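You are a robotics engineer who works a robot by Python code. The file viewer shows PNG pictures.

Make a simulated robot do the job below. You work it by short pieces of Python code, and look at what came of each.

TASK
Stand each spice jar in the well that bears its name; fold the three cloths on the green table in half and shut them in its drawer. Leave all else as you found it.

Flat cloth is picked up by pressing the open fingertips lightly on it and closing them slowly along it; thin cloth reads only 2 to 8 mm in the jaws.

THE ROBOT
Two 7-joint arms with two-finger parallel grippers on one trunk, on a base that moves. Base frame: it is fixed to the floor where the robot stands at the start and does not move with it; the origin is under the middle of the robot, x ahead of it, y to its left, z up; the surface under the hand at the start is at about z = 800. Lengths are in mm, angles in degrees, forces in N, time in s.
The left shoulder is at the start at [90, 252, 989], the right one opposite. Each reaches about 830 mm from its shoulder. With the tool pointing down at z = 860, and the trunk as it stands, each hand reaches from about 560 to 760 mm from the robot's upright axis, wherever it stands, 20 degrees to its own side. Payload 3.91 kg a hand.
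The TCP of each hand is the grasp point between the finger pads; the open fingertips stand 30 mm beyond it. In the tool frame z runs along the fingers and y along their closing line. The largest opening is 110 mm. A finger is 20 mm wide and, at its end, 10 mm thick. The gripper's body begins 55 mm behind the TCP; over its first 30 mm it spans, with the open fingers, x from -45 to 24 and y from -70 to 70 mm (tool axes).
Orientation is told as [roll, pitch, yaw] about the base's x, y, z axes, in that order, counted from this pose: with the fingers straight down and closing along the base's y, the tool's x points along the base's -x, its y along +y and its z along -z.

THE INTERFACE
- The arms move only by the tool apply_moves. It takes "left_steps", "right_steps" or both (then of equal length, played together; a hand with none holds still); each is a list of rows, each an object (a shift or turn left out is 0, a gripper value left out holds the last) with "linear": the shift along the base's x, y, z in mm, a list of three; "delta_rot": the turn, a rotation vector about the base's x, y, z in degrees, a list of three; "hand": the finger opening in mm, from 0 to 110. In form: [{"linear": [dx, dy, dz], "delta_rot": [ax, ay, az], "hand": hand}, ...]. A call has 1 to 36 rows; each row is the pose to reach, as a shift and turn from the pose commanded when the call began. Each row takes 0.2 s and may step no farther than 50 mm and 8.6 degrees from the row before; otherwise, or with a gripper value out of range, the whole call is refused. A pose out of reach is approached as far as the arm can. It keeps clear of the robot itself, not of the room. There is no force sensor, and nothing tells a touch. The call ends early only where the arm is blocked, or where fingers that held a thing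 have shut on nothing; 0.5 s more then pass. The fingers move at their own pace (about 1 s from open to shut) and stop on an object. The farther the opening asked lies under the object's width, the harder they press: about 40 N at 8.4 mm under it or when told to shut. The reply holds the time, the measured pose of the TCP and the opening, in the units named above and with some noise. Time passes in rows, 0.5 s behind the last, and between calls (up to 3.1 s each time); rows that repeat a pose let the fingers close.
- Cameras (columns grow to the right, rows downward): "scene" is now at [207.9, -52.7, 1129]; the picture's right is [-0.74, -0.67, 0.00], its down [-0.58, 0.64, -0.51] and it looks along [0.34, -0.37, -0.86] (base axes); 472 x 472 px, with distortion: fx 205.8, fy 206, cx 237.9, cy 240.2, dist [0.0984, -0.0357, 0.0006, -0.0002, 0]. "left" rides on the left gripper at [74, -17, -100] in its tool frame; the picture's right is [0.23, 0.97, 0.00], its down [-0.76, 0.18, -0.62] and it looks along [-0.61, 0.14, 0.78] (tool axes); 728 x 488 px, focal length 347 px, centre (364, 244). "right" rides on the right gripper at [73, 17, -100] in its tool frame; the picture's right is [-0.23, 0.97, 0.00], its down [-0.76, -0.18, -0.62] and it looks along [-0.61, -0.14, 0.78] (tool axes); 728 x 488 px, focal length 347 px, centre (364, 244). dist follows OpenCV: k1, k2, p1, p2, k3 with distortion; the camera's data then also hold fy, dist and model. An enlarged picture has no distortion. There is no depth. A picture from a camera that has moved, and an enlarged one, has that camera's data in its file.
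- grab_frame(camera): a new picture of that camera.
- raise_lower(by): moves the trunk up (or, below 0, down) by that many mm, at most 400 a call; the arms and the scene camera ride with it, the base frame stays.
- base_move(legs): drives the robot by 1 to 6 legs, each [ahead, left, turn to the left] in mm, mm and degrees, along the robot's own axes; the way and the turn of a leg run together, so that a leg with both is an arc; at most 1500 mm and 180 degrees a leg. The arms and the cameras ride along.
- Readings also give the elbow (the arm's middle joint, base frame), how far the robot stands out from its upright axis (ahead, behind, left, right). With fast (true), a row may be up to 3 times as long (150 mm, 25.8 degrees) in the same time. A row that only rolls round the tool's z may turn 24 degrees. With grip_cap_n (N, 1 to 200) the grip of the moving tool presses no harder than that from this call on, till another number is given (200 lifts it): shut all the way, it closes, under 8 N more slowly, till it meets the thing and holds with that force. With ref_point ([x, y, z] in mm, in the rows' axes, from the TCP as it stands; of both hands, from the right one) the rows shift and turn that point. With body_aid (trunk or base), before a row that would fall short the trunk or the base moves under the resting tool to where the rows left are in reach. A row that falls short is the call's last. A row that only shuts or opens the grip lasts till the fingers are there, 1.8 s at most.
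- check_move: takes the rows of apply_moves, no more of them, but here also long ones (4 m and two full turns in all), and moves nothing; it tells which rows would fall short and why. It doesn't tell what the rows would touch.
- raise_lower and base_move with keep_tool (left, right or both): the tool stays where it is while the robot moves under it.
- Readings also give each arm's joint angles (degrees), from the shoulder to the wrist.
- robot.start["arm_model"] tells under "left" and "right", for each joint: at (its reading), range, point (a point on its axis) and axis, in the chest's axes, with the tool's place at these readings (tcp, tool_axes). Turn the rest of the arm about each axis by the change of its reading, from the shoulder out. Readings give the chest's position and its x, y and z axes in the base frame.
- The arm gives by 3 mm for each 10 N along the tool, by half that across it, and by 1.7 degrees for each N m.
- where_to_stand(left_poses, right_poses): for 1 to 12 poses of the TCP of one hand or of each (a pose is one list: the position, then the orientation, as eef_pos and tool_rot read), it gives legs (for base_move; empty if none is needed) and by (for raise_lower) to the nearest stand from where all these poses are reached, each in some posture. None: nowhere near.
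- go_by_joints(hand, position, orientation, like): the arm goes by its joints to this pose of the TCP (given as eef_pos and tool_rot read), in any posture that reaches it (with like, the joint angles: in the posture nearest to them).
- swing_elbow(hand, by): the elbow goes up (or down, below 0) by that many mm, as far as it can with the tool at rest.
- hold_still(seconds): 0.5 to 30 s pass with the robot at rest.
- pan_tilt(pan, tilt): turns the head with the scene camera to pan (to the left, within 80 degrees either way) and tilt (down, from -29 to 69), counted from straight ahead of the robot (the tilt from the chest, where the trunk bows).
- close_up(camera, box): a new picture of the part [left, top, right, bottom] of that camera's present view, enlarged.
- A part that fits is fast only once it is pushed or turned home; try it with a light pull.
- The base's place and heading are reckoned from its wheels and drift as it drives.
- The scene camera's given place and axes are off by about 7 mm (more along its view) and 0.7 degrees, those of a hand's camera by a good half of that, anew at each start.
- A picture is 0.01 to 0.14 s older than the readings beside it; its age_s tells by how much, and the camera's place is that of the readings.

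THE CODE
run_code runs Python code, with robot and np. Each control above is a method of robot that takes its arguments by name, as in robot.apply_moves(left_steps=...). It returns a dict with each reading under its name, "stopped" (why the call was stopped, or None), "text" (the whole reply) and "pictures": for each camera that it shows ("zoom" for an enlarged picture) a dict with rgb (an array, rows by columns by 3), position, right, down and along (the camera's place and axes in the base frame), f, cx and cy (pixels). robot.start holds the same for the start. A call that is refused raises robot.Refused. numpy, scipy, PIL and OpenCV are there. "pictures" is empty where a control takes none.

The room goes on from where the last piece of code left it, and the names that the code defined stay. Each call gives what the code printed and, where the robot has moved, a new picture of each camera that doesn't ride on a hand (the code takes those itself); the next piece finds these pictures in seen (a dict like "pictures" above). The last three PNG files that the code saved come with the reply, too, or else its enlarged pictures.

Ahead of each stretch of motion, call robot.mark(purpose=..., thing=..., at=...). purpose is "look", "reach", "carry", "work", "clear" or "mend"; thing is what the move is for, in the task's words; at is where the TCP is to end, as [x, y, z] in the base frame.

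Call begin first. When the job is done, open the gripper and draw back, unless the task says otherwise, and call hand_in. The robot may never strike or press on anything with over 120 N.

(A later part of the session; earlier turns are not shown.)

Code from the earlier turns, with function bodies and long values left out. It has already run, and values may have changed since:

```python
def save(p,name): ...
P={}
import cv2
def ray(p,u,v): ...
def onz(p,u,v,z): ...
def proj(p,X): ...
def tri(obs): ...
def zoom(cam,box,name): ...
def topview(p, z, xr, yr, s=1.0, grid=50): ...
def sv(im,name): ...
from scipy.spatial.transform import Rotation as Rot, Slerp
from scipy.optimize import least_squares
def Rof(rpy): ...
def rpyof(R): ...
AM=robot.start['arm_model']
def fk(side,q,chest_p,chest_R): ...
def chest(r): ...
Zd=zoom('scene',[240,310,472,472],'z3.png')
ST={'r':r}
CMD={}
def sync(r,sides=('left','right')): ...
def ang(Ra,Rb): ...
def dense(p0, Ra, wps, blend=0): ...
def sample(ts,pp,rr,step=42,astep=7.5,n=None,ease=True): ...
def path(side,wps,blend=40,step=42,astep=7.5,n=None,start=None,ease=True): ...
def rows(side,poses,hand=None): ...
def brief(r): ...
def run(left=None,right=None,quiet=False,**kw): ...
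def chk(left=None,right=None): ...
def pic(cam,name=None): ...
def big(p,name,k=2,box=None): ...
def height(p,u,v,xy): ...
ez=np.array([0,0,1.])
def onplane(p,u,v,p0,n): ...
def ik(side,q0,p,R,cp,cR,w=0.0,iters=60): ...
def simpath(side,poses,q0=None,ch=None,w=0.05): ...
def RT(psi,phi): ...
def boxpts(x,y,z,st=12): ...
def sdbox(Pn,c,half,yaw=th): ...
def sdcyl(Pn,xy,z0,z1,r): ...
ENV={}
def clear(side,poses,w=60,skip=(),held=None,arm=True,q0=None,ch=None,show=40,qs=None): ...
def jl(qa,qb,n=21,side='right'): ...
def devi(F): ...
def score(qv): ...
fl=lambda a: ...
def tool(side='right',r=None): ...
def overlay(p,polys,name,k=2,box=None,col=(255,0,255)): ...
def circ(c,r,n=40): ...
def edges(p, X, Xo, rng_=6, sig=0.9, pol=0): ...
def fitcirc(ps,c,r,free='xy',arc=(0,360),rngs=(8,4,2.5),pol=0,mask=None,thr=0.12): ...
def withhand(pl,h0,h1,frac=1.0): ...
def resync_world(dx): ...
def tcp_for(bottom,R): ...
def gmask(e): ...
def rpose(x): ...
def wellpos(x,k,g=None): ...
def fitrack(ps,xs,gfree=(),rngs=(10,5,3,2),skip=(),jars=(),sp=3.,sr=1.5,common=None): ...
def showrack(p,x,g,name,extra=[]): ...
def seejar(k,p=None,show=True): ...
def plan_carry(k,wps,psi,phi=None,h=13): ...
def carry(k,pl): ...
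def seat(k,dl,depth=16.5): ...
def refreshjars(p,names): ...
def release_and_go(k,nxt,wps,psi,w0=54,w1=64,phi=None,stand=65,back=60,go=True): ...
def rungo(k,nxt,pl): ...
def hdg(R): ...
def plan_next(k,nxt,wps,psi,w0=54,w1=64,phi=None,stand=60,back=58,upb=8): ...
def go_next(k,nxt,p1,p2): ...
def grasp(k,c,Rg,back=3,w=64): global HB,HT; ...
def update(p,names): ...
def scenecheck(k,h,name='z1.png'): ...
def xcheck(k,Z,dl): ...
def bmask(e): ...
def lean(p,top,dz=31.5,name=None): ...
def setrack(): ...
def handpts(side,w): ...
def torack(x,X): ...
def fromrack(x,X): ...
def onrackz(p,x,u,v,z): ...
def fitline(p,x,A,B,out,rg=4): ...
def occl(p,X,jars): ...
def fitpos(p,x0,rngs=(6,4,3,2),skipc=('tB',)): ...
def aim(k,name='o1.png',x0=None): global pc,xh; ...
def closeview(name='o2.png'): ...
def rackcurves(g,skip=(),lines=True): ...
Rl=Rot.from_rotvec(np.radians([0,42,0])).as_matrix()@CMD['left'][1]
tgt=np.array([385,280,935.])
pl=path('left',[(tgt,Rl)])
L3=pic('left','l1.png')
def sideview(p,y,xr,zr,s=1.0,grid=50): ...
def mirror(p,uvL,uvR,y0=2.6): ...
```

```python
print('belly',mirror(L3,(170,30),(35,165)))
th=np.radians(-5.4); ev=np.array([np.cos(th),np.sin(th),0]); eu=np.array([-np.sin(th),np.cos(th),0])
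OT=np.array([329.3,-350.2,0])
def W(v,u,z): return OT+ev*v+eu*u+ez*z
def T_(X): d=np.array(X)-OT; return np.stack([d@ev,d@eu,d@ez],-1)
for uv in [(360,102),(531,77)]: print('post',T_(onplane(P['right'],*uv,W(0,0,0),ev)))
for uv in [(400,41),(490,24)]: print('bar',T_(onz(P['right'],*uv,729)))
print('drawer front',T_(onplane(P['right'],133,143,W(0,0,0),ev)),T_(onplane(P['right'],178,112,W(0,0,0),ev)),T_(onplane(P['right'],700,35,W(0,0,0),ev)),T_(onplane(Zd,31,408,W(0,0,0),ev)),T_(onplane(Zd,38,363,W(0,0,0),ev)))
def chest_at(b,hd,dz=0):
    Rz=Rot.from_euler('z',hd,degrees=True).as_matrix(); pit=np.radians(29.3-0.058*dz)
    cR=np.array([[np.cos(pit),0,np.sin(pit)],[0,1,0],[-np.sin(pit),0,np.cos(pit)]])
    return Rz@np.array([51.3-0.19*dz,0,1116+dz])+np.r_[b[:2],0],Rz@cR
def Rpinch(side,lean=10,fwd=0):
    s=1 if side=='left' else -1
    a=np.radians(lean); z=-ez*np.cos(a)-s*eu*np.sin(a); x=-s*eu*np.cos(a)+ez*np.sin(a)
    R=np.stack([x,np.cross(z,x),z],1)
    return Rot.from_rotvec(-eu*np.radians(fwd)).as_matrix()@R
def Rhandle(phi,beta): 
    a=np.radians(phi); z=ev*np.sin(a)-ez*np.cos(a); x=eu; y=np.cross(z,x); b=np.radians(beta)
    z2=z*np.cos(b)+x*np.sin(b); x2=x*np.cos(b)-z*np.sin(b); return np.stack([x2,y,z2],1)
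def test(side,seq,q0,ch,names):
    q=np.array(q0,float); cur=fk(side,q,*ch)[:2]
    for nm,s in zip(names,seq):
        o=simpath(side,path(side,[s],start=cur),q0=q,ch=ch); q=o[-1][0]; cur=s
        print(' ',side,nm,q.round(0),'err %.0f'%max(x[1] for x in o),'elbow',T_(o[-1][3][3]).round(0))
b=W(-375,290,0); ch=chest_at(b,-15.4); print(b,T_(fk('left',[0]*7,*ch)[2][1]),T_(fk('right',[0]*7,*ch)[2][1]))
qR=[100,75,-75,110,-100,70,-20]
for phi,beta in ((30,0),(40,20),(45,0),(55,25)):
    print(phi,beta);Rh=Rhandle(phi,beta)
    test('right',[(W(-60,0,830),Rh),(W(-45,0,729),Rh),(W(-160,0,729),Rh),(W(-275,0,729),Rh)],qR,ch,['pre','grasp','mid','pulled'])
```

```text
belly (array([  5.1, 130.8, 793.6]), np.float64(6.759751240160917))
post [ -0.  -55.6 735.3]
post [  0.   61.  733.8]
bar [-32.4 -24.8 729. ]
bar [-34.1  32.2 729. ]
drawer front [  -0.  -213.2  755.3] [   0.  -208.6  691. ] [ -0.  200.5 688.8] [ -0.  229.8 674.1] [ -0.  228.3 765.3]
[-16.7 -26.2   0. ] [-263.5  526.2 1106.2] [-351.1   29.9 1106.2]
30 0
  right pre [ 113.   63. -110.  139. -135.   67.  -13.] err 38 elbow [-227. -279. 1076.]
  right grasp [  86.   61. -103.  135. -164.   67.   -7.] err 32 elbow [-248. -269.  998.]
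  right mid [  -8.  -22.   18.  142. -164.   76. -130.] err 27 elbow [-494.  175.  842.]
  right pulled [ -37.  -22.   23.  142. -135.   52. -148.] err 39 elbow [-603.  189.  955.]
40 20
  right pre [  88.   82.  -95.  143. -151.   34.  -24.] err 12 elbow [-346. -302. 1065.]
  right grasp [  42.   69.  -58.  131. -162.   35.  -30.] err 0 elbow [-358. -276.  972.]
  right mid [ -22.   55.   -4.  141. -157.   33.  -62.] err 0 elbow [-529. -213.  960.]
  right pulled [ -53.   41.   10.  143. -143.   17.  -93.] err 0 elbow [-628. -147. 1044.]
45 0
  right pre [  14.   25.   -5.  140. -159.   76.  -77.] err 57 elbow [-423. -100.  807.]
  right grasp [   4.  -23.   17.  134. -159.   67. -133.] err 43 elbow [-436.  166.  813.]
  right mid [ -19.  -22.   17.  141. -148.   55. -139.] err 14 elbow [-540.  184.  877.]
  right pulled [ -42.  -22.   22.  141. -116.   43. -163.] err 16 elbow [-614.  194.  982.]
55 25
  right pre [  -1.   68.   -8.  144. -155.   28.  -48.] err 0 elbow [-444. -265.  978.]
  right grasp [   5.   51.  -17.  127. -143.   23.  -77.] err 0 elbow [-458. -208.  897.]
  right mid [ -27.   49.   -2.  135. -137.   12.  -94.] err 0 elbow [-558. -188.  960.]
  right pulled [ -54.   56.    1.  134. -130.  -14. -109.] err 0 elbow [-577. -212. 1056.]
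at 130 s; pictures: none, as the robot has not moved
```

```python
def bestq(side,q0,p,R,ch):
    lim=np.array(AM[side]['range']); mid=lim.mean(1);hf=(lim[:,1]-lim[:,0])/2
    def res(q):
        t,T,_,_=fk(side,q,*ch); m=np.maximum(0,np.abs(q-mid)-(hf-25))
        return np.r_[(p-t)*3,Rot.from_matrix(R@T.T).as_rotvec(degrees=True)*10,m*0.1,(q-q0)*0.003]
    o=least_squares(res,np.clip(q0,lim[:,0]+1,lim[:,1]-1),bounds=(lim[:,0],lim[:,1]),max_nfev=60)
    t,T,pts,_=fk(side,o.x,*ch); return o.x,np.linalg.norm(p-t),pts
qR0=np.array([95,70,-75,110,-100,70,-20.]); qL0=np.array([120,50,-85,90,-85,90,-20.])
Rh=Rhandle(20,12)
keys=[('right','handle',W(-41,-10,748),Rh),('right','pulled',W(-271,-10,748),Rh),
('left','beigeL',W(187,114,828),Rpinch('left')),('right','beigeR',W(187,-98,828),Rpinch('right')),
('left','beigeLup',W(187,114,985),Rpinch('left')),('right','redR',W(187,173,828),Rpinch('right')),('right','redRup',W(187,173,985),Rpinch('right')),('left','redL',W(187,381,828),Rpinch('left')),
('right','blue',W(187,-165,828),Rpinch('right')),
('left','hangL',W(-30,140,900),Rpinch('left')),('right','hangR',W(-30,-70,900),Rpinch('right')),
('left','layL',W(-175,140,735),Rpinch('left')),('right','layR',W(-175,-70,735),Rpinch('right'))]
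for vb,hd,dz in ((-375,-15.4,0),(-350,-18,80),(-370,-22,100),(-330,-12,120)):
    b=W(vb,290,0); ch=chest_at(b,hd,dz); print('stand',vb,hd,dz,b)
    for s,nm,p,R in keys:
        q,e,pts=bestq(s,qR0 if s=='right' else qL0,p,R,ch); print('   %-9s'%nm,q.round(0),'err %.0f'%e,'elbow',T_(pts[3]).round(0))
```

```text
stand -375 -15.4 0 [-16.7 -26.2   0. ]
   handle    [  80.   68.  -86.  132. -135.   56.  -30.] err 0 elbow [-285. -284. 1012.]
   pulled    [ 104.  103. -147.  144. -164.   23.  -34.] err 34 elbow [-469. -282. 1097.]
   beigeL    [109.  -3. -90.  55. -95.  75. -22.] err 0 elbow [  48.  421. 1048.]
   beigeR    [103.  38. -77.  66. -93.  85. -73.] err 0 elbow [-114. -195. 1035.]
   beigeLup  [127.  -3. -90.  56. -80.  85. -21.] err 0 elbow [  52.  423. 1148.]
   redR      [108.  13. -88.  71. -94.  79. -43.] err 0 elbow [ -39.  -69. 1041.]
   redRup    [123.  13. -84.  72. -82.  90. -40.] err 0 elbow [ -34.  -72. 1131.]
   redL      [110.  42. -92.  96. -94.  73. -26.] err 0 elbow [  31.  677. 1060.]
   blue      [104.  39. -76.  57. -92.  86. -84.] err 0 elbow [-121. -202. 1038.]
   hangL     [124.   4. -97. 108. -92.  73.  24.] err 0 elbow [  64.  464. 1129.]
   hangR     [102.  71. -74. 125. -87.  86. -46.] err 0 elbow [-273. -293. 1074.]
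   layL      [  86.   -4. -103.  112. -131.   86.   38.] err 0 elbow [ -4. 430. 918.]
   layR      [  78.   85.  -92.  138. -120.   58.  -42.] err 0 elbow [-363. -301. 1065.]
stand -350 -18 80 [  8.1 -28.5   0. ]
   handle    [  54.   60.  -72.  120. -142.   53.  -39.] err 0 elbow [-310. -256. 1024.]
   pulled    [ -36.   18.   10.  140. -147.   61. -102.] err 0 elbow [-629.  -16. 1007.]
   beigeL    [  97.   -1.  -92.   54. -100.   69.  -21.] err 0 elbow [  58.  419. 1085.]
   beigeR    [ 91.  31. -76.  58. -98.  78. -79.] err 0 elbow [-113. -172. 1075.]
   beigeLup  [115.   3. -93.  65. -86.  78. -15.] err 0 elbow [  80.  436. 1186.]
   redR      [  94.    8.  -86.   63. -102.   75.  -48.] err 0 elbow [ -50.  -49. 1069.]
   redRup    [108.  11. -82.  73. -92.  87. -41.] err 0 elbow [ -36.  -72. 1153.]
   redL      [  97.   44.  -95.   95. -101.   65.  -25.] err 0 elbow [  45.  673. 1105.]
   blue      [ 93.  32. -77.  47. -94.  78. -91.] err 0 elbow [-113. -177. 1083.]
   hangL     [ 115.    4. -108.  109. -101.   65.   30.] err 0 elbow [  83.  446. 1178.]
   hangR     [ 91.  67. -82. 122. -97.  77. -49.] err 0 elbow [-274. -287. 1129.]
   layL      [  72.   -1. -107.  103. -141.   79.   36.] err 0 elbow [-17. 436. 957.]
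   layR      [  69.   75.  -98.  126. -128.   51.  -42.] err 0 elbow [-343. -290. 1101.]
stand -370 -22 100 [-11.8 -26.7   0. ]
   handle    [  72.   52.  -92.  111. -138.   46.  -37.] err 0 elbow [-301. -248. 1055.]
   pulled    [ -25.   41.   -8.  135. -153.   55.  -79.] err 0 elbow [-619. -122. 1017.]
   beigeL    [ 97.   2. -98.  51. -94.  64. -23.] err 0 elbow [  50.  407. 1109.]
   beigeR    [  92.   13.  -73.   30. -100.   78.  -93.] err 0 elbow [-110. -100. 1093.]
   beigeLup  [112.   7. -94.  65. -87.  76. -16.] err 0 elbow [  74.  433. 1197.]
   redR      [ 93.  -6. -90.  41. -96.  71. -61.] err 0 elbow [ -80.    8. 1095.]
   redRup    [109.   0. -88.  57. -87.  82. -51.] err 0 elbow [ -67.  -34. 1181.]
   redL      [  94.   47.  -96.   92. -100.   62.  -27.] err 0 elbow [  39.  663. 1122.]
   blue      [  94.   10.  -66.   11. -104.   76. -109.] err 6 elbow [ -97.  -84. 1109.]
   hangL     [ 112.    9. -110.  108. -103.   63.   29.] err 0 elbow [  76.  445. 1188.]
   hangR     [ 91.  57. -84. 112. -98.  77. -52.] err 0 elbow [-284. -272. 1132.]
   layL      [  74.    2. -110.  101. -139.   73.   38.] err 0 elbow [-14. 427. 989.]
   layR      [  71.   65.  -97.  117. -123.   53.  -47.] err 0 elbow [-363. -278. 1093.]
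stand -330 -12 120 [ 28.1 -30.4   0. ]
   handle    [  22.   58.  -47.  119. -149.   51.  -45.] err 0 elbow [-323. -237. 1034.]
   pulled    [ -42.    4.   15.  132. -142.   55. -118.] err 0 elbow [-599.   34. 1057.]
   beigeL    [  89.  -14.  -90.   38. -104.   67.  -31.] err 0 elbow [  19.  391. 1101.]
   beigeR    [ 83.  42. -78.  67. -97.  72. -75.] err 0 elbow [-102. -194. 1104.]
   beigeLup  [106.  -7. -90.  57. -93.  78. -19.] err 0 elbow [  60.  428. 1191.]
   redR      [  87.   17.  -87.   72. -105.   71.  -42.] err 0 elbow [ -27.  -70. 1089.]
   redRup    [101.  22. -83.  85. -95.  83. -35.] err 0 elbow [ -11.  -97. 1170.]
   redL      [  94.   33. -101.   87. -100.   60.  -27.] err 0 elbow [  40.  659. 1132.]
   blue      [ 84.  44. -78.  57. -92.  72. -87.] err 0 elbow [-106. -201. 1112.]
   hangL     [  96.   -1. -101.  102. -112.   74.   23.] err 0 elbow [  58.  465. 1132.]
   hangR     [  84.   77.  -86.  126. -103.   67.  -47.] err 0 elbow [-256. -291. 1180.]
   layL      [  65.   -6. -111.   94. -143.   75.   30.] err 0 elbow [-48. 448. 981.]
   layR      [  60.   77. -102.  122. -138.   41.  -33.] err 0 elbow [-290. -287. 1141.]
at 130 s; pictures: none, as the robot has not moved
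```

```python
keys2=[('right','handle',W(-41,-18,748),Rhandle(22,25)),('right','mid',W(-150,-18,748),Rhandle(8,25)),('right','pulled',W(-262,-18,748),Rhandle(0,25))]+keys[2:]
for vb,hd,dz in ((-360,-17,70),(-370,-17,50)):
    b=W(vb,290,0); ch=chest_at(b,hd,dz); print('stand',vb,hd,dz,b)
    for s,nm,p,R in keys2:
        q,e,pts=bestq(s,qR0 if s=='right' else qL0,p,R,ch); print('   %-9s'%nm,q.round(0),'err %.0f'%e,'elbow',T_(pts[3]).round(0))
    print(clear('right',[k[2:4] for k in keys2[:1]],w=28,arm=False))
```

```text
stand -360 -17 70 [ -1.8 -27.6   0. ]
   handle    [  70.   66.  -90.  116. -123.   30.  -50.] err 0 elbow [-303. -278. 1063.]
   mid       [  68.   75.  -95.  127. -120.   36.  -49.] err 0 elbow [-343. -290. 1090.]
   pulled    [  63.   84. -104.  135. -128.   34.  -45.] err 0 elbow [-388. -296. 1121.]
   beigeL    [  98.   -3.  -90.   51. -100.   71.  -24.] err 0 elbow [  44.  413. 1077.]
   beigeR    [ 93.  32. -77.  58. -96.  79. -78.] err 0 elbow [-113. -173. 1072.]
   beigeLup  [114.   0. -90.  61. -88.  80. -18.] err 0 elbow [  66.  431. 1173.]
   redR      [  95.    8.  -85.   63. -101.   76.  -48.] err 0 elbow [ -52.  -49. 1065.]
   redRup    [112.  11. -86.  72. -87.  85. -41.] err 0 elbow [ -38.  -71. 1161.]
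   redL      [ 99.  42. -94.  93. -99.  67. -26.] err 0 elbow [  36.  670. 1098.]
   blue      [ 94.  33. -77.  47. -94.  79. -90.] err 0 elbow [-114. -177. 1079.]
   hangL     [ 117.    4. -107.  107.  -99.   64.   28.] err 0 elbow [  71.  450. 1177.]
   hangR     [ 93.  68. -81. 122. -96.  78. -49.] err 0 elbow [-275. -288. 1123.]
   layL      [  72.   -1. -105.  104. -140.   81.   33.] err 0 elbow [-29. 444. 945.]
   layR      [  69.   76.  -96.  127. -126.   52.  -42.] err 0 elbow [-346. -292. 1096.]
  clear [(4.8, 'body', 'table', 0), (20.7, 'finger', 'table', 0)]
[(4.8, 'body', 'table', 0), (20.7, 'finger', 'table', 0)]
stand -370 -17 50 [-11.8 -26.7   0. ]
   handle    [  74.   67.  -89.  118. -121.   33.  -50.] err 0 elbow [-308. -281. 1051.]
   mid       [  72.   76.  -94.  129. -118.   39.  -49.] err 0 elbow [-351. -293. 1079.]
   pulled    [  66.   86. -103.  138. -125.   36.  -46.] err 0 elbow [-399. -298. 1111.]
   beigeL    [101.  -3. -90.  51. -98.  72. -24.] err 0 elbow [  42.  414. 1070.]
   beigeR    [ 97.  32. -79.  58. -94.  80. -78.] err 0 elbow [-115. -173. 1064.]
   beigeLup  [118.  -0. -90.  59. -86.  82. -19.] err 0 elbow [  59.  428. 1166.]
   redR      [  98.    8.  -84.   63. -100.   78.  -48.] err 0 elbow [ -54.  -48. 1054.]
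   redRup    [116.  10. -87.  70. -85.  86. -43.] err 0 elbow [ -42.  -66. 1157.]
   redL      [101.  42. -93.  93. -98.  69. -27.] err 0 elbow [  31.  671. 1086.]
   blue      [ 98.  33. -77.  46. -93.  81. -90.] err 0 elbow [-116. -177. 1069.]
   hangL     [ 117.    5. -103.  108.  -98.   68.   26.] err 0 elbow [  67.  458. 1156.]
   hangR     [ 95.  67. -78. 122. -94.  81. -48.] err 0 elbow [-276. -288. 1106.]
   layL      [  73.   -0. -101.  106. -140.   85.   31.] err 0 elbow [-34. 448. 924.]
   layR      [  73.   77.  -96.  129. -124.   54.  -42.] err 0 elbow [-354. -295. 1084.]
  clear [(4.8, 'body', 'table', 0), (20.7, 'finger', 'table', 0)]
[(4.8, 'body', 'table', 0), (20.7, 'finger', 'table', 0)]
at 130 s; pictures: none, as the robot has not moved
```

```python
ENV['rwall']=lambda Pn: T_(Pn)[:,1]+409
ENV['table']=lambda Pn: sdbox(Pn,W(300,0,787),[300,409,12.5],th)
bF=W(-360,292,0); hF=-17.
def base_T(x,y,h): 
    M=np.eye(4);M[:3,:3]=Rot.from_euler('z',h,degrees=True).as_matrix();M[:2,3]=[x,y];return M
Tn=base_T(*ST['r']['robot x, y, heading']);Tf=base_T(bF[0],bF[1],hF); D=Tn@np.linalg.inv(Tf)
pf=W(-25,-25,935); Rf=Rhandle(25,20)
pn=D[:3,:3]@pf+D[:3,3]-[0,0,65]; Rn=D[:3,:3]@Rf; print(pn,T_(pn),rpyof(Rn))
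pl=withhand(path('right',[(np.array([590,-440,895.]),Slerp([0,1],Rot.from_matrix([CMD['right'][1],Rn]))(0.4).as_matrix(),80),(pn,Rn)]),49,32)
out=clear('right',pl,show=60); chk(right=pl); print(len(pl))
for s in simpath('right',pl): print(s[0].round(0),s[3][3].round(0))
```

```text
[ 480.9 -242.6  870. ] [140.8 121.4 870. ] [ 26.4  18.1 -70. ]
  ik err 0.0 q end [  82.    77.9  -67.   139.2 -110.3   55.5  -43.9]
  clear [(30.7, 'finger', 'table', 15), (36.4, 'finger', 'jar_mint', 0), (42.3, 'finger', 'jar_chilli', 0), (49.3, 'finger', 'jar_cloves', 0), (50.0, 'finger', 'racklo', 0)]
every row is in reach
16
[  84.   87.  -75.  104. -159.   20.   68.] [ 200. -583. 1086.]
[  83.   89.  -75.  107. -156.   18.   60.] [ 192. -585. 1091.]
[  84.   90.  -75.  109. -150.   16.   49.] [ 185. -585. 1096.]
[  83.   92.  -75.  112. -142.   15.   35.] [ 179. -586. 1101.]
[  82.   93.  -74.  114. -132.   14.   21.] [ 174. -586. 1104.]
[  81.   93.  -73.  117. -123.   15.    7.] [ 171. -586. 1107.]
[  80.   94.  -72.  119. -115.   17.   -6.] [ 169. -586. 1109.]
[  79.   94.  -71.  122. -110.   19.  -16.] [ 169. -586. 1110.]
[  79.   93.  -70.  124. -107.   22.  -24.] [ 171. -586. 1109.]
[  79.   93.  -69.  127. -106.   26.  -29.] [ 175. -586. 1106.]
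[  79.   91.  -68.  129. -106.   30.  -33.] [ 181. -586. 1101.]
[  79.   89.  -68.  132. -107.   35.  -37.] [ 189. -585. 1095.]
[  80.   87.  -67.  134. -108.   41.  -39.] [ 201. -583. 1086.]
[  81.   84.  -67.  136. -109.   46.  -42.] [ 215. -580. 1075.]
[  81.   80.  -67.  138. -110.   53.  -43.] [ 233. -575. 1063.]
[  82.   78.  -67.  139. -110.   56.  -44.] [ 242. -572. 1057.]
at 130 s; pictures: scene
```

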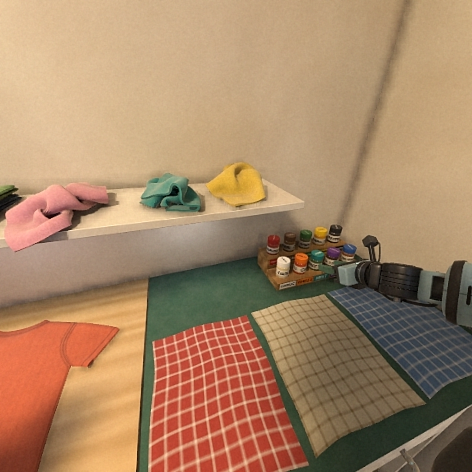

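```python
pn=pn+[0,0,12]
pl=withhand(path('right',[(np.array([590,-440,900.]),Slerp([0,1],Rot.from_matrix([CMD['right'][1],Rn]))(0.4).as_matrix(),80),(pn,Rn)]),49,32)
robot.mark(purpose="reach",thing="drawer handle",at=fl(W(-41,-18,748)))
r=run(right=pl)
r=robot.raise_lower(by=65); ST['r']=r; print(brief(r)); sync(r)
def leg_to(x,y,h):
    x0,y0,h0=ST['r']['robot x, y, heading']; dh=np.radians(h-h0); d=Rot.from_euler('z',-h0,degrees=True).as_matrix()[:2,:2]@np.array([x-x0,y-y0])
    if abs(dh)<1e-4: return [float(d[0]),float(d[1]),0.]
    V=np.array([[np.sin(dh),-(1-np.cos(dh))],[1-np.cos(dh),np.sin(dh)]])/dh; a=np.linalg.solve(V,d); return [float(a[0]),float(a[1]),float(h-h0)]
print(leg_to(bF[0],bF[1],hF),bF)
```

```text
t=133.6 stop=None
 left [385.4, 279.9, 935.5] [-32.5, 28.3, -53.6] w=110.0 q=[115.9, 62.9, -91.7, 123.8, -56.3, 106.6, -159.4] el=[338.1, 534.0, 1095.0]
 right [480.8, -243.0, 882.9] [26.6, 18.1, -69.9] w=33.0 q=[80.6, 78.2, -62.8, 140.0, -108.1, 57.3, -44.3] el=[240.0, -572.8, 1057.9]
 base [90.3, 2.6, -0.3] out [480.0, 300.0, 600.0, 640.0] chest [141.6, -0.3, 1116.2] [0.8721, -0.0019, -0.4893]
t=134.9 stop=None
 left [385.0, 280.0, 999.3] [-32.6, 28.1, -53.7] w=110.0 q=[91.4, 59.8, -70.8, 120.2, -60.0, 115.1, -156.1] el=[326.0, 524.9, 1115.1]
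 right [480.5, -242.5, 946.5] [26.7, 18.2, -70.3] w=33.0 q=[54.8, 71.5, -40.9, 136.8, -109.2, 64.7, -48.0] el=[227.2, -562.1, 1081.9]
 base [90.3, 2.6, -0.3] out [480.0, 280.0, 600.0, 640.0] chest [124.1, -0.3, 1183.2] [0.9221, -0.002, -0.387]
[-86.94075954409679, -41.86901036510865, -16.7] [ -1.6 -25.6   0. ]
at 135 s; pictures: scene
```

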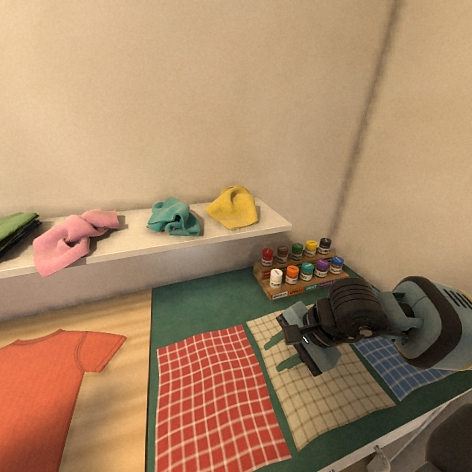

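```python
r=robot.base_move(legs=[leg_to(bF[0],bF[1],hF)]); ST['r']=r; print(brief(r)); sync(r)
Rh1=pic('right','r1.png'); Sc=pic('scene')
print(T_(CMD['right'][0]))
```

```text
t=136.6 stop=None
 left [364.3, 153.1, 1000.7] [-32.4, 28.0, -70.7] w=110.0 q=[91.6, 59.9, -70.8, 120.4, -59.9, 115.1, -156.1] el=[380.9, 405.0, 1114.9]
 right [301.7, -374.5, 947.6] [26.5, 18.2, -87.4] w=33.0 q=[55.1, 71.4, -40.9, 136.7, -108.8, 64.9, -48.1] el=[-34.2, -604.0, 1081.9]
 base [0.5, -27.3, -17.2] out [480.0, 280.0, 600.0, 640.0] chest [32.1, -37.8, 1183.1] [0.8807, -0.2739, -0.3864]
[-25.2 -26.8 947.6]
at 137 s; pictures: scene, r1.png
```

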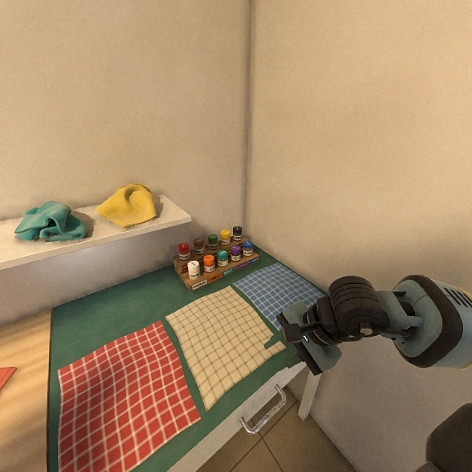

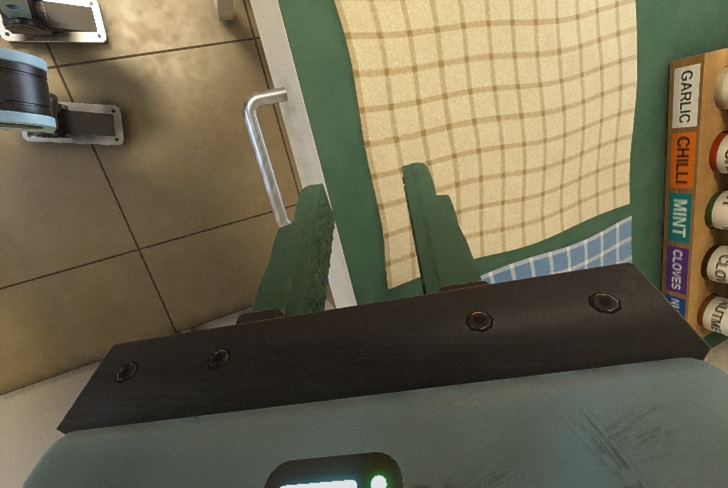

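```python
robot.mark(purpose="look",thing="drawer and cloths",at=fl(CMD['right'][0]))
r=robot.pan_tilt(pan=-14,tilt=52); ST['r']=r
Sc=pic('scene','s1.png')
def toptable(p,z,vr,ur,s=1.0,grid=50):
    vs=np.arange(vr[1],vr[0],-1/s); us=np.arange(ur[1],ur[0],-1/s); U,V=np.meshgrid(us,vs)
    Pn=OT+V.reshape(-1,1)*ev+U.reshape(-1,1)*eu+ez*z; uv=proj(p,Pn); d=Pn-p['position']; uv[(d@p['along'])/np.linalg.norm(d,axis=1)<0.45]=-10
    im=np.ascontiguousarray(cv2.remap(p['rgb'],uv[:,0].reshape(V.shape).astype('f4'),uv[:,1].reshape(V.shape).astype('f4'),cv2.INTER_CUBIC)); ov=im.copy()
    if grid:
        for v in range(int(np.ceil(vr[0]/grid)*grid),vr[1],grid):
            c=int(round((vr[1]-v)*s));cv2.line(ov,(0,c),(im.shape[1],c),(0,255,255),1);[cv2.putText(i,str(v),(2,c-2),0,0.4,(255,255,0),1) for i in (im,ov)]
        for u in range(int(np.ceil(ur[0]/grid)*grid),ur[1],grid):
            c=int(round((ur[1]-u)*s));cv2.line(ov,(c,0),(c,im.shape[0]),(0,255,255),1);[cv2.putText(i,str(u),(c+2,12),0,0.4,(255,255,0),1) for i in (im,ov)]
    return cv2.addWeighted(im,0.75,ov,0.25,0)
sv(toptable(Rh1,800,(-100,450),(-250,200),2),'t1.png')
sv(toptable(Sc,800,(-100,620),(-450,450),1.3),'t2.png')
```

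```text
at 138 s; pictures: scene, s1.png, t1.png, t2.png
```

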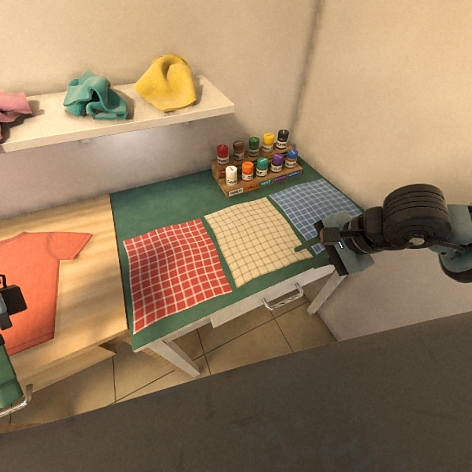

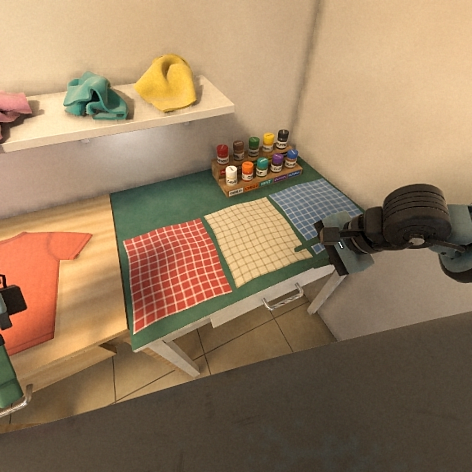

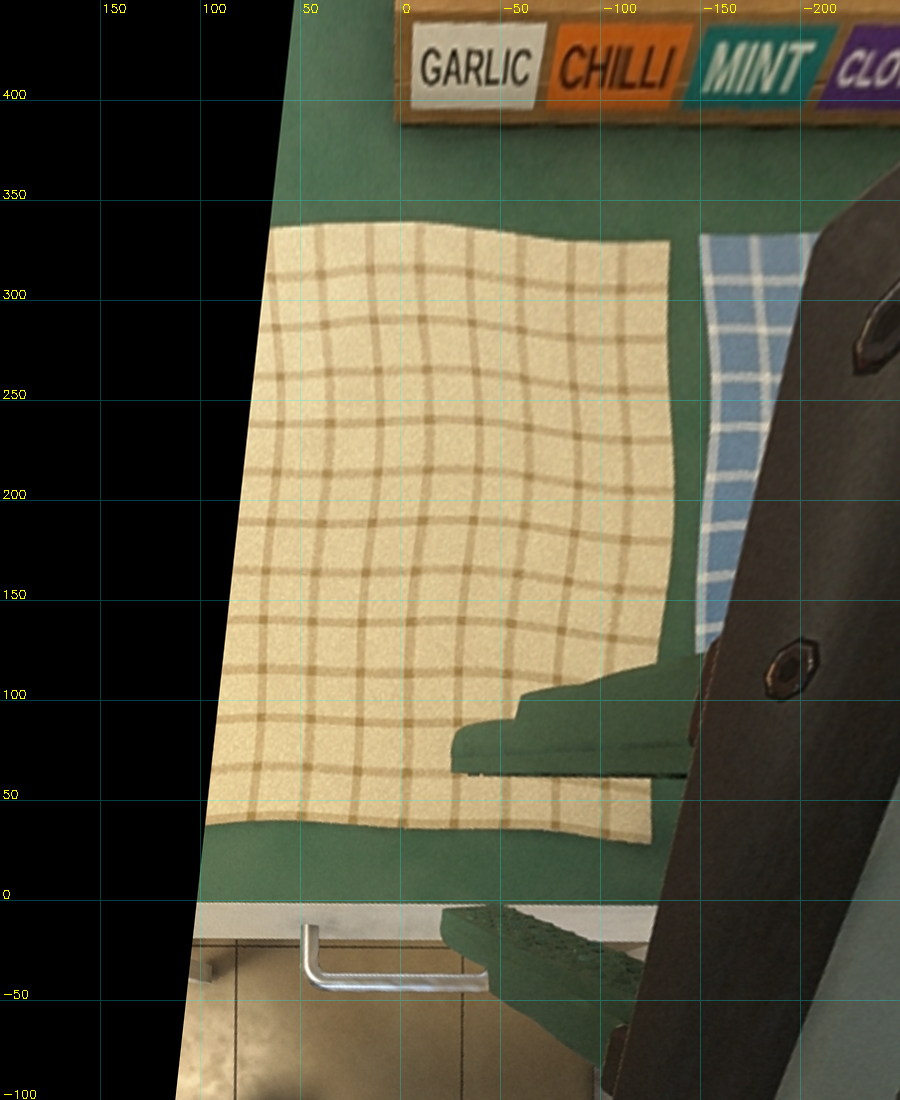

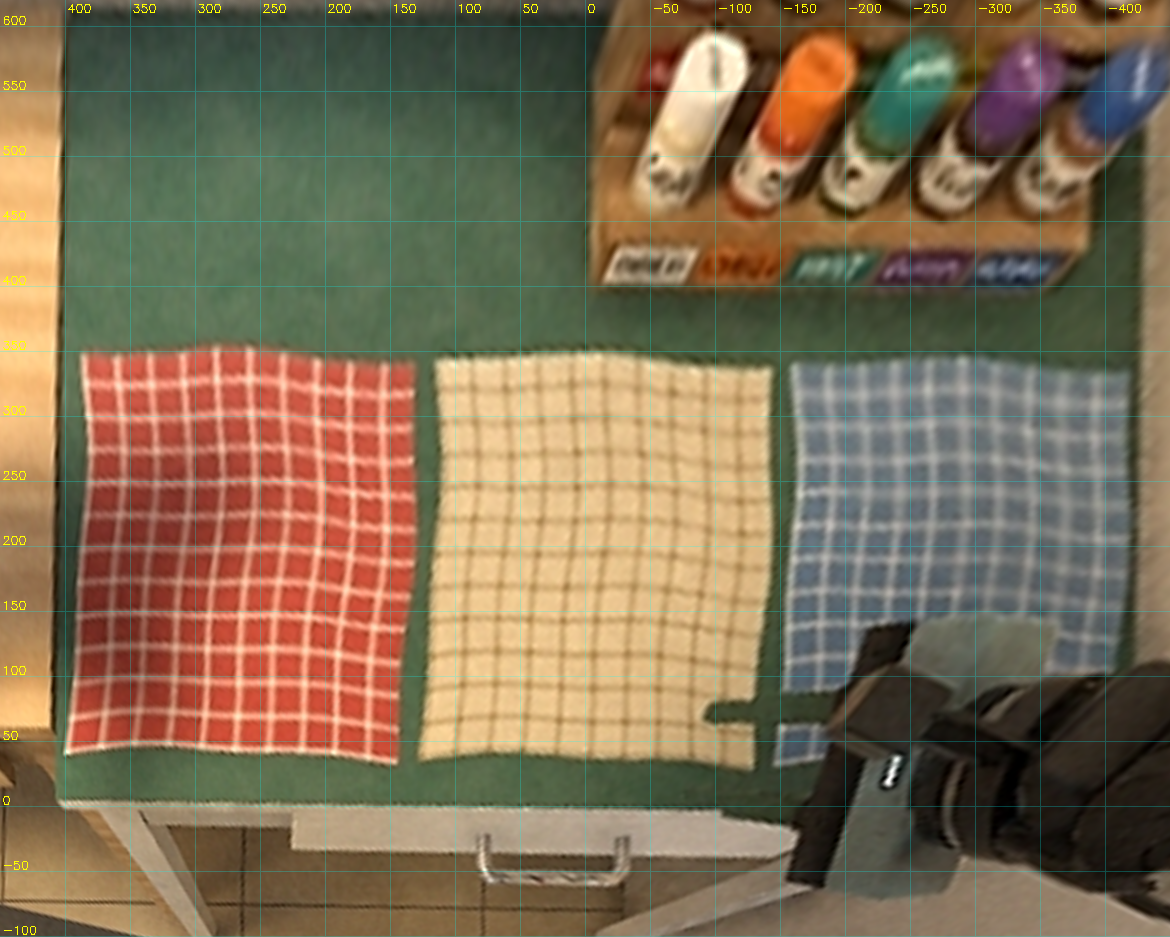

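```python
Zh=zoom('right',[200,40,380,260],'z1.png')
Zs_=zoom('scene',[190,240,340,340],'z2.png')
print(T_(Rh1['position']))
for uv in [(283,30),(291,50),(318,145),(353,295)]: print('edge',T_(onz(Rh1,*uv,800)))
po=T_(onplane(Rh1,286,95,W(-2,0,0),ev)); print('post',po)
for z in (po[2],734): print('bar',T_(onz(Rh1,253,125,z)),T_(onz(Rh1,281,217,z)))
print('face bottom',T_(onplane(Rh1,250,2,W(-2,0,0),ev)),T_(onplane(Rh1,300,185,W(-2,0,0),ev)))
print({k:v for k,v in Zh.items() if k not in('rgb',)})
```

```text
[ -60.5    8.8 1064. ]
edge [ -2.6  84.  800. ]
edge [ -0.8  71.5 800. ]
edge [  0.5   6.6 800. ]
edge [  -3.5 -118.7  800. ]
post [ -2.   52.2 741.8]
bar [-36.1  34.5 741.8] [-37.  -47.3 741.8]
bar [-35.5  35.1 734. ] [-36.4 -48.6 734. ]
face bottom [ -2.  140.2 693.5] [ -2.  -30.8 675.3]
{'position': array([ 270.2, -335.7, 1064. ]), 'right': array([ 0.9, -0.3,  0.3]), 'down': array([-0.4, -0.9,  0.2]), 'along': array([ 0.2, -0.3, -0.9]), 'f': 769.4, 'cx': 528.1, 'cy': 452.5, 'age_s': 0.104}
at 138 s; pictures: z1.png, z2.png
```

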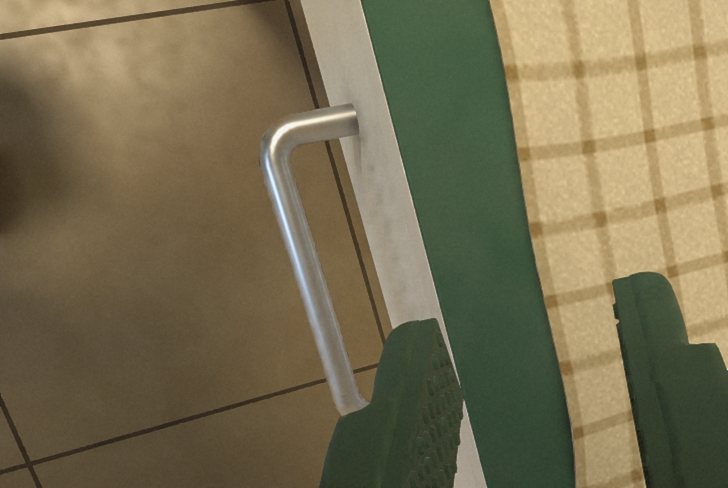

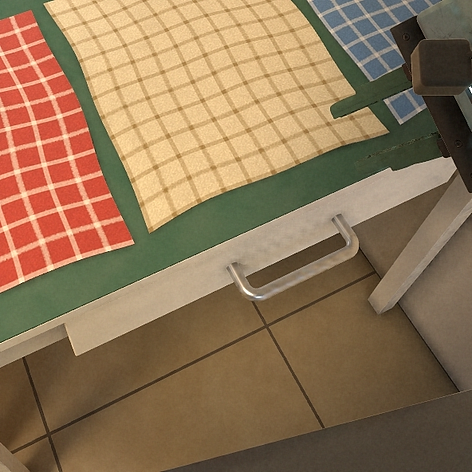

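```python
bar=W(-36,-20,734); BO=17
def hpose(d,phi,beta=25,back=0): 
    R=Rhandle(phi,beta); return (bar-ev*d-R[:,2]*(BO+back),R)
pl=withhand(path('right',[hpose(0,34,back=60)]),33,27)
out=clear('right',pl+[hpose(0,34)+(27,)],w=27,show=40)
for pe in (34,20,10,0):
    seq=[hpose(0,34,back=60),hpose(0,34)]+[hpose(240*t,34+(pe-34)*t) for t in np.linspace(0.125,1,8)]
    print(pe,end=' '); chk(right=seq)
    print(simpath('right',seq)[-1][0])
```

```text
ik err 0.0 q end [  30.8   64.5  -51.   117.1 -130.6   28.6  -63.2]
  clear [(20.8, 'body', 'table', 5), (23.0, 'finger', 'table', 5)]
34 every row is in reach
[ -54.2   62.4    3.   131.4 -145.5    8.3  -75.3]
20 every row is in reach
[ -51.4   78.     0.3  135.2 -156.7   18.8  -44.6]
10 every row is in reach
[  -1.    88.3  -48.7  135.9 -147.9   23.6  -38.1]
0 every row is in reach
[  13.6   85.8  -56.3  135.  -124.9   35.1  -51.6]
at 138 s; pictures: scene
```

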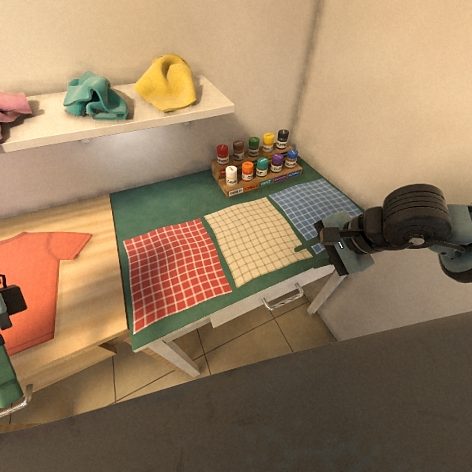

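```python
robot.mark(purpose="reach",thing="drawer handle",at=fl(hpose(0,34)[0]))
r=run(right=pl)
Rh2=pic('right','r1.png')
overlay(Rh2,[np.array([W(-2,52,734),W(-36,52,734),W(-36,-62,734),W(-2,-62,734)]),np.array([W(-2,100,800),W(-2,-200,800)])],'o1.png')
```

```text
t=139.6 stop=None
 left [364.6, 153.1, 1000.5] [-32.4, 28.0, -70.7] w=110.0 q=[91.6, 59.9, -70.8, 120.4, -59.9, 115.1, -156.0] el=[379.9, 404.9, 1115.0]
 right [249.6, -394.9, 791.6] [36.3, 20.4, -80.8] w=27.0 q=[28.8, 76.9, -49.9, 125.5, -127.9, 24.3, -59.6] el=[-90.9, -596.9, 1080.0]
 base [0.2, -27.4, -17.2] out [480.0, 280.0, 600.0, 640.0] chest [32.6, -37.8, 1183.1] [0.8804, -0.2742, -0.3869]
at 140 s; pictures: scene, r1.png, o1.png
```

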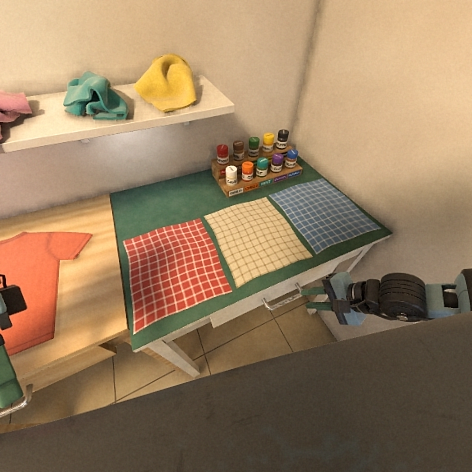

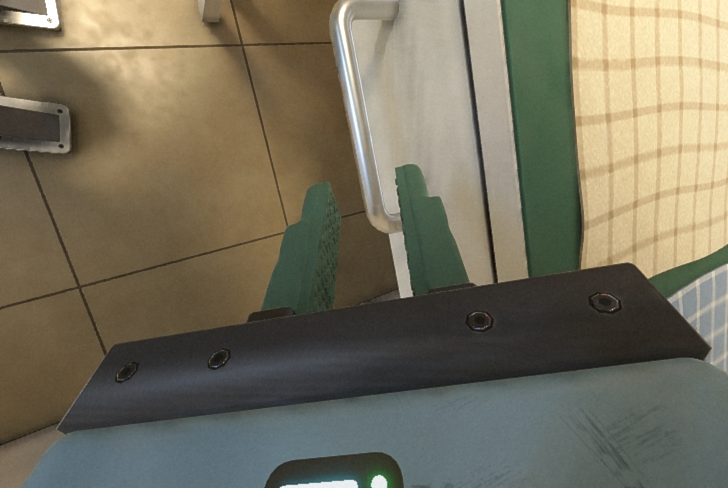

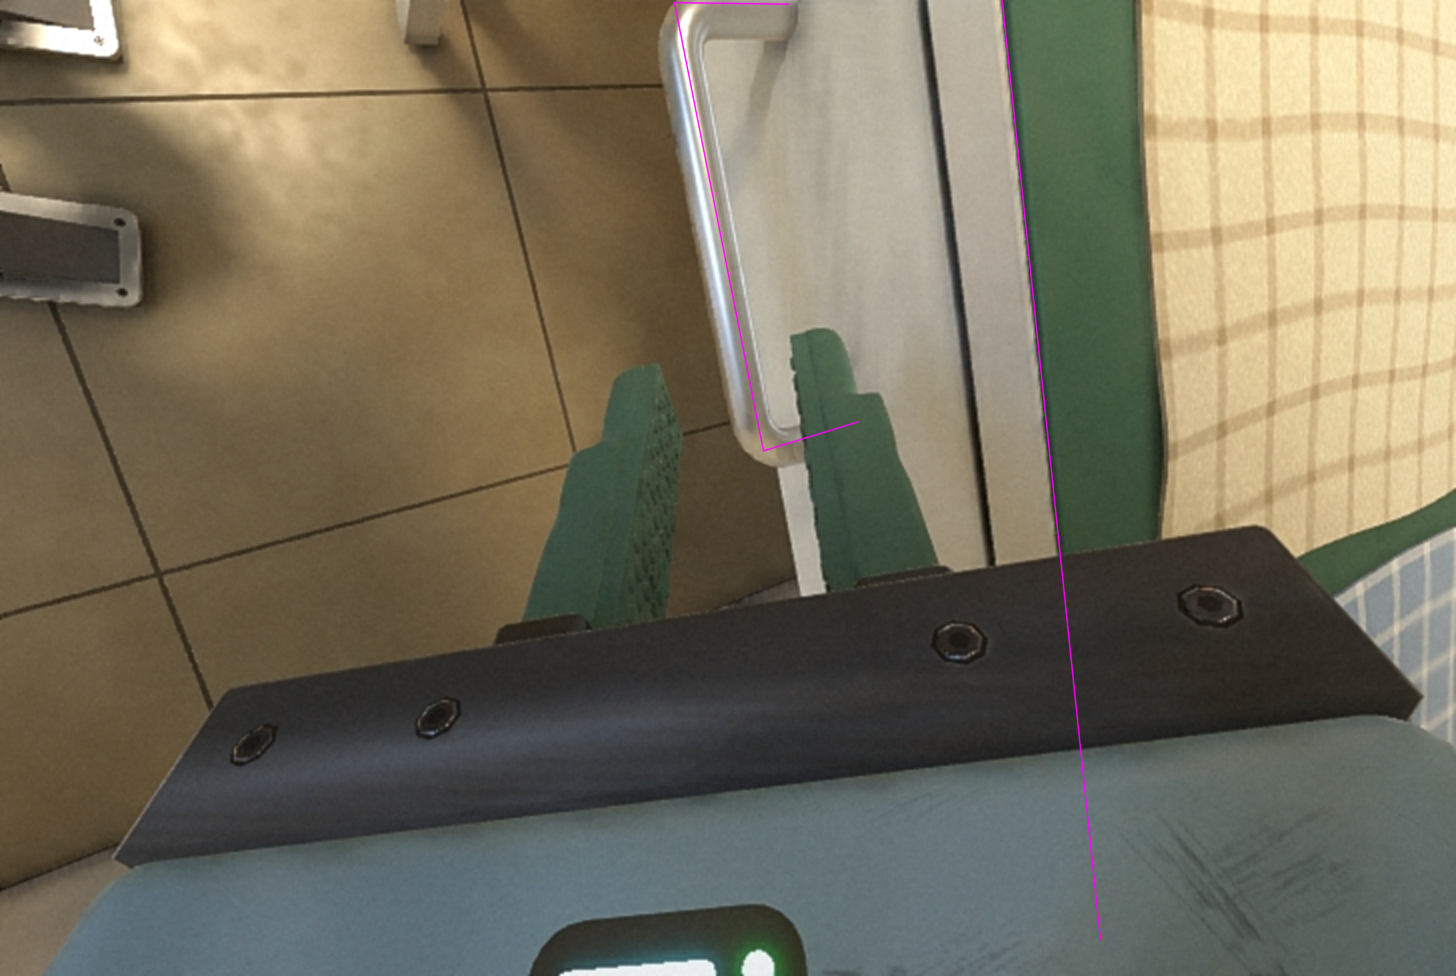

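```python
bar=W(-37,-20,734.5)
g=hpose(0,34)
pl=[(p,R,27) for p,R in path('right',[g],step=25)]+[g+(4,)]
r=run(right=pl,quiet=True); print(r['right_width'],tool()[0]-g[0])
robot.mark(purpose="work",thing="drawer of the green table, pulling it open",at=fl(hpose(240,5)[0]))
r=run(right=[hpose(5,34),hpose(14,33)],quiet=True); print(r['right_width'],T_(tool()[0])-T_(CMD['right'][0]))
p=pic('right','r1.png')
```

```text
11.6 [-1.2  0.4 -0.7]
11.6 [ 1.8  0.4 -1. ]
at 142 s; pictures: scene, r1.png
```

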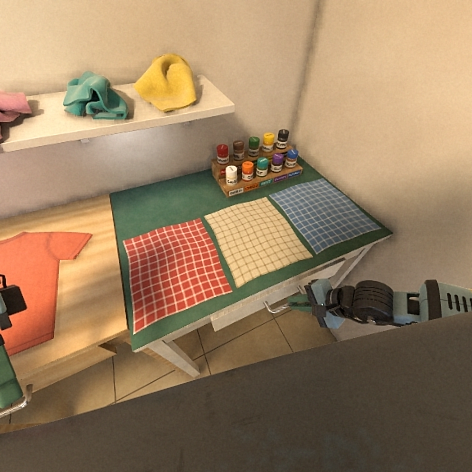

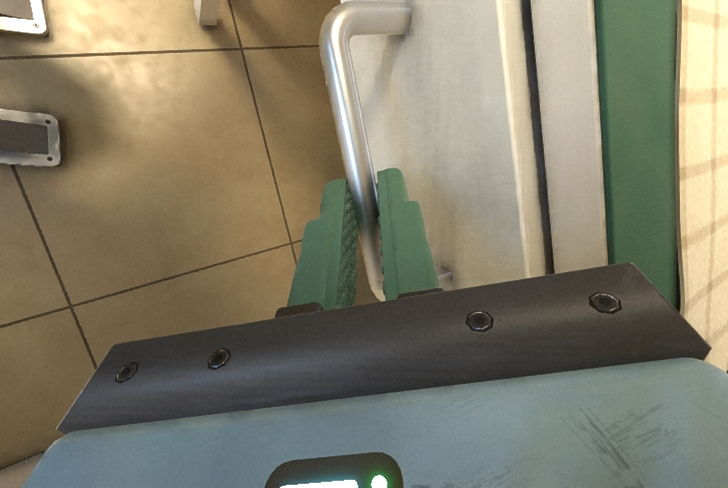

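```python
def hp_(d): return hpose(d,34-29*min(d,240)/240)
r=run(right=[hp_(d) for d in (26,48,72,96,120,144,166,180)]); print(r['right_width'],T_(tool()[0])-T_(CMD['right'][0]))
p=pic('right','r1.png'); Z=zoom('scene',[180,230,380,400],'z1.png')
```

```text
t=144.2 stop=None
 left [364.9, 153.1, 1000.1] [-32.5, 28.0, -70.8] w=110.0 q=[91.6, 59.9, -70.8, 120.4, -59.9, 115.1, -156.0] el=[381.1, 405.1, 1115.0]
 right [108.6, -356.4, 750.5] [13.9, 24.2, -89.5] w=11.8 q=[16.7, 83.3, -55.6, 133.4, -134.4, 29.5, -48.3] el=[-112.1, -600.0, 1110.0]
 base [0.2, -27.4, -17.2] out [480.0, 280.0, 600.0, 650.0] chest [33.0, -37.7, 1182.7] [0.8801, -0.2742, -0.3876]
11.8 [1.1 0.2 0.9]
at 144 s; pictures: scene, r1.png, z1.png
```

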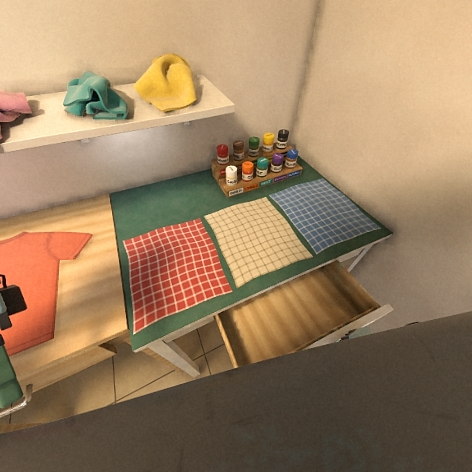

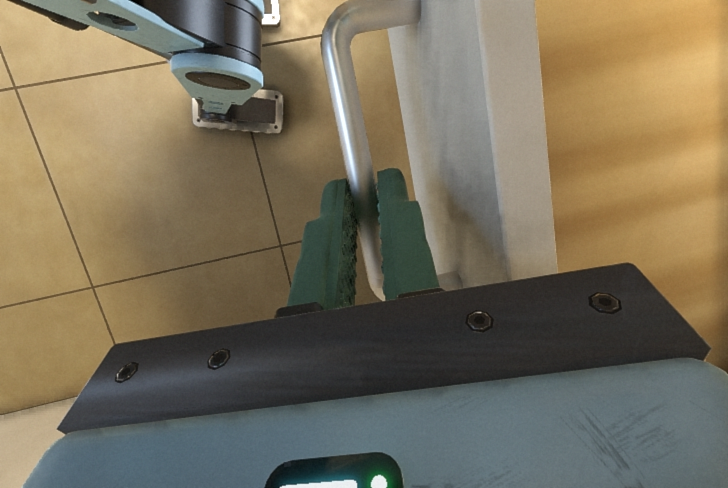

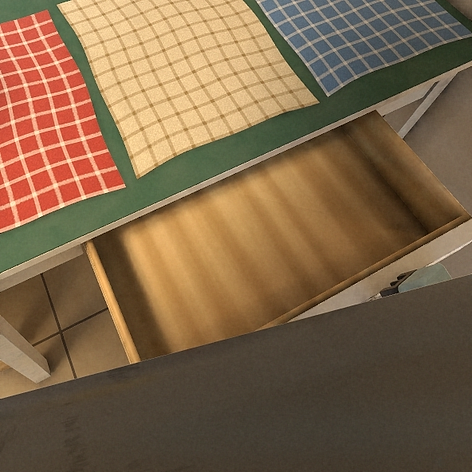

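```python
DOPEN=180
for d in (198,217,236):
    r=run(right=[hp_(d-9),hp_(d)],quiet=True); e=T_(tool()[0])-T_(CMD['right'][0]); print(d,e,r['right_width'])
    DOPEN=d-e[0]
    if abs(e[0])>3.5: break
print(brief(r))
robot.mark(purpose="look",thing="inside of the drawer",at=fl(CMD['right'][0]))
r=robot.pan_tilt(pan=-30,tilt=52); ST['r']=r
Sc=pic('scene'); Z=zoom('scene',[110,200,350,440],'z1.png'); big(Z,'z1.png')
p=pic('right','r1.png')
```

```text
198 [ 1.6 -0.1  1.2] 11.6
217 [1.1 0.1 1.1] 11.8
236 [ 1.7 -0.2  1.3] 11.8
t=146.6 stop=None
 left [365.0, 152.9, 1000.3] [-32.4, 28.0, -70.7] w=110.0 q=[91.6, 59.9, -70.7, 120.4, -59.9, 115.1, -156.0] el=[381.1, 405.1, 1115.0]
 right [55.2, -351.8, 751.1] [6.5, 24.8, -92.7] w=11.8 q=[12.3, 87.5, -58.2, 135.9, -135.8, 28.6, -45.5] el=[-115.1, -603.0, 1132.9]
 base [0.2, -27.4, -17.2] out [480.0, 280.0, 600.0, 650.0] chest [33.1, -38.0, 1182.7] [0.8801, -0.2741, -0.3877]
at 148 s; pictures: scene, z1.png, r1.png
```

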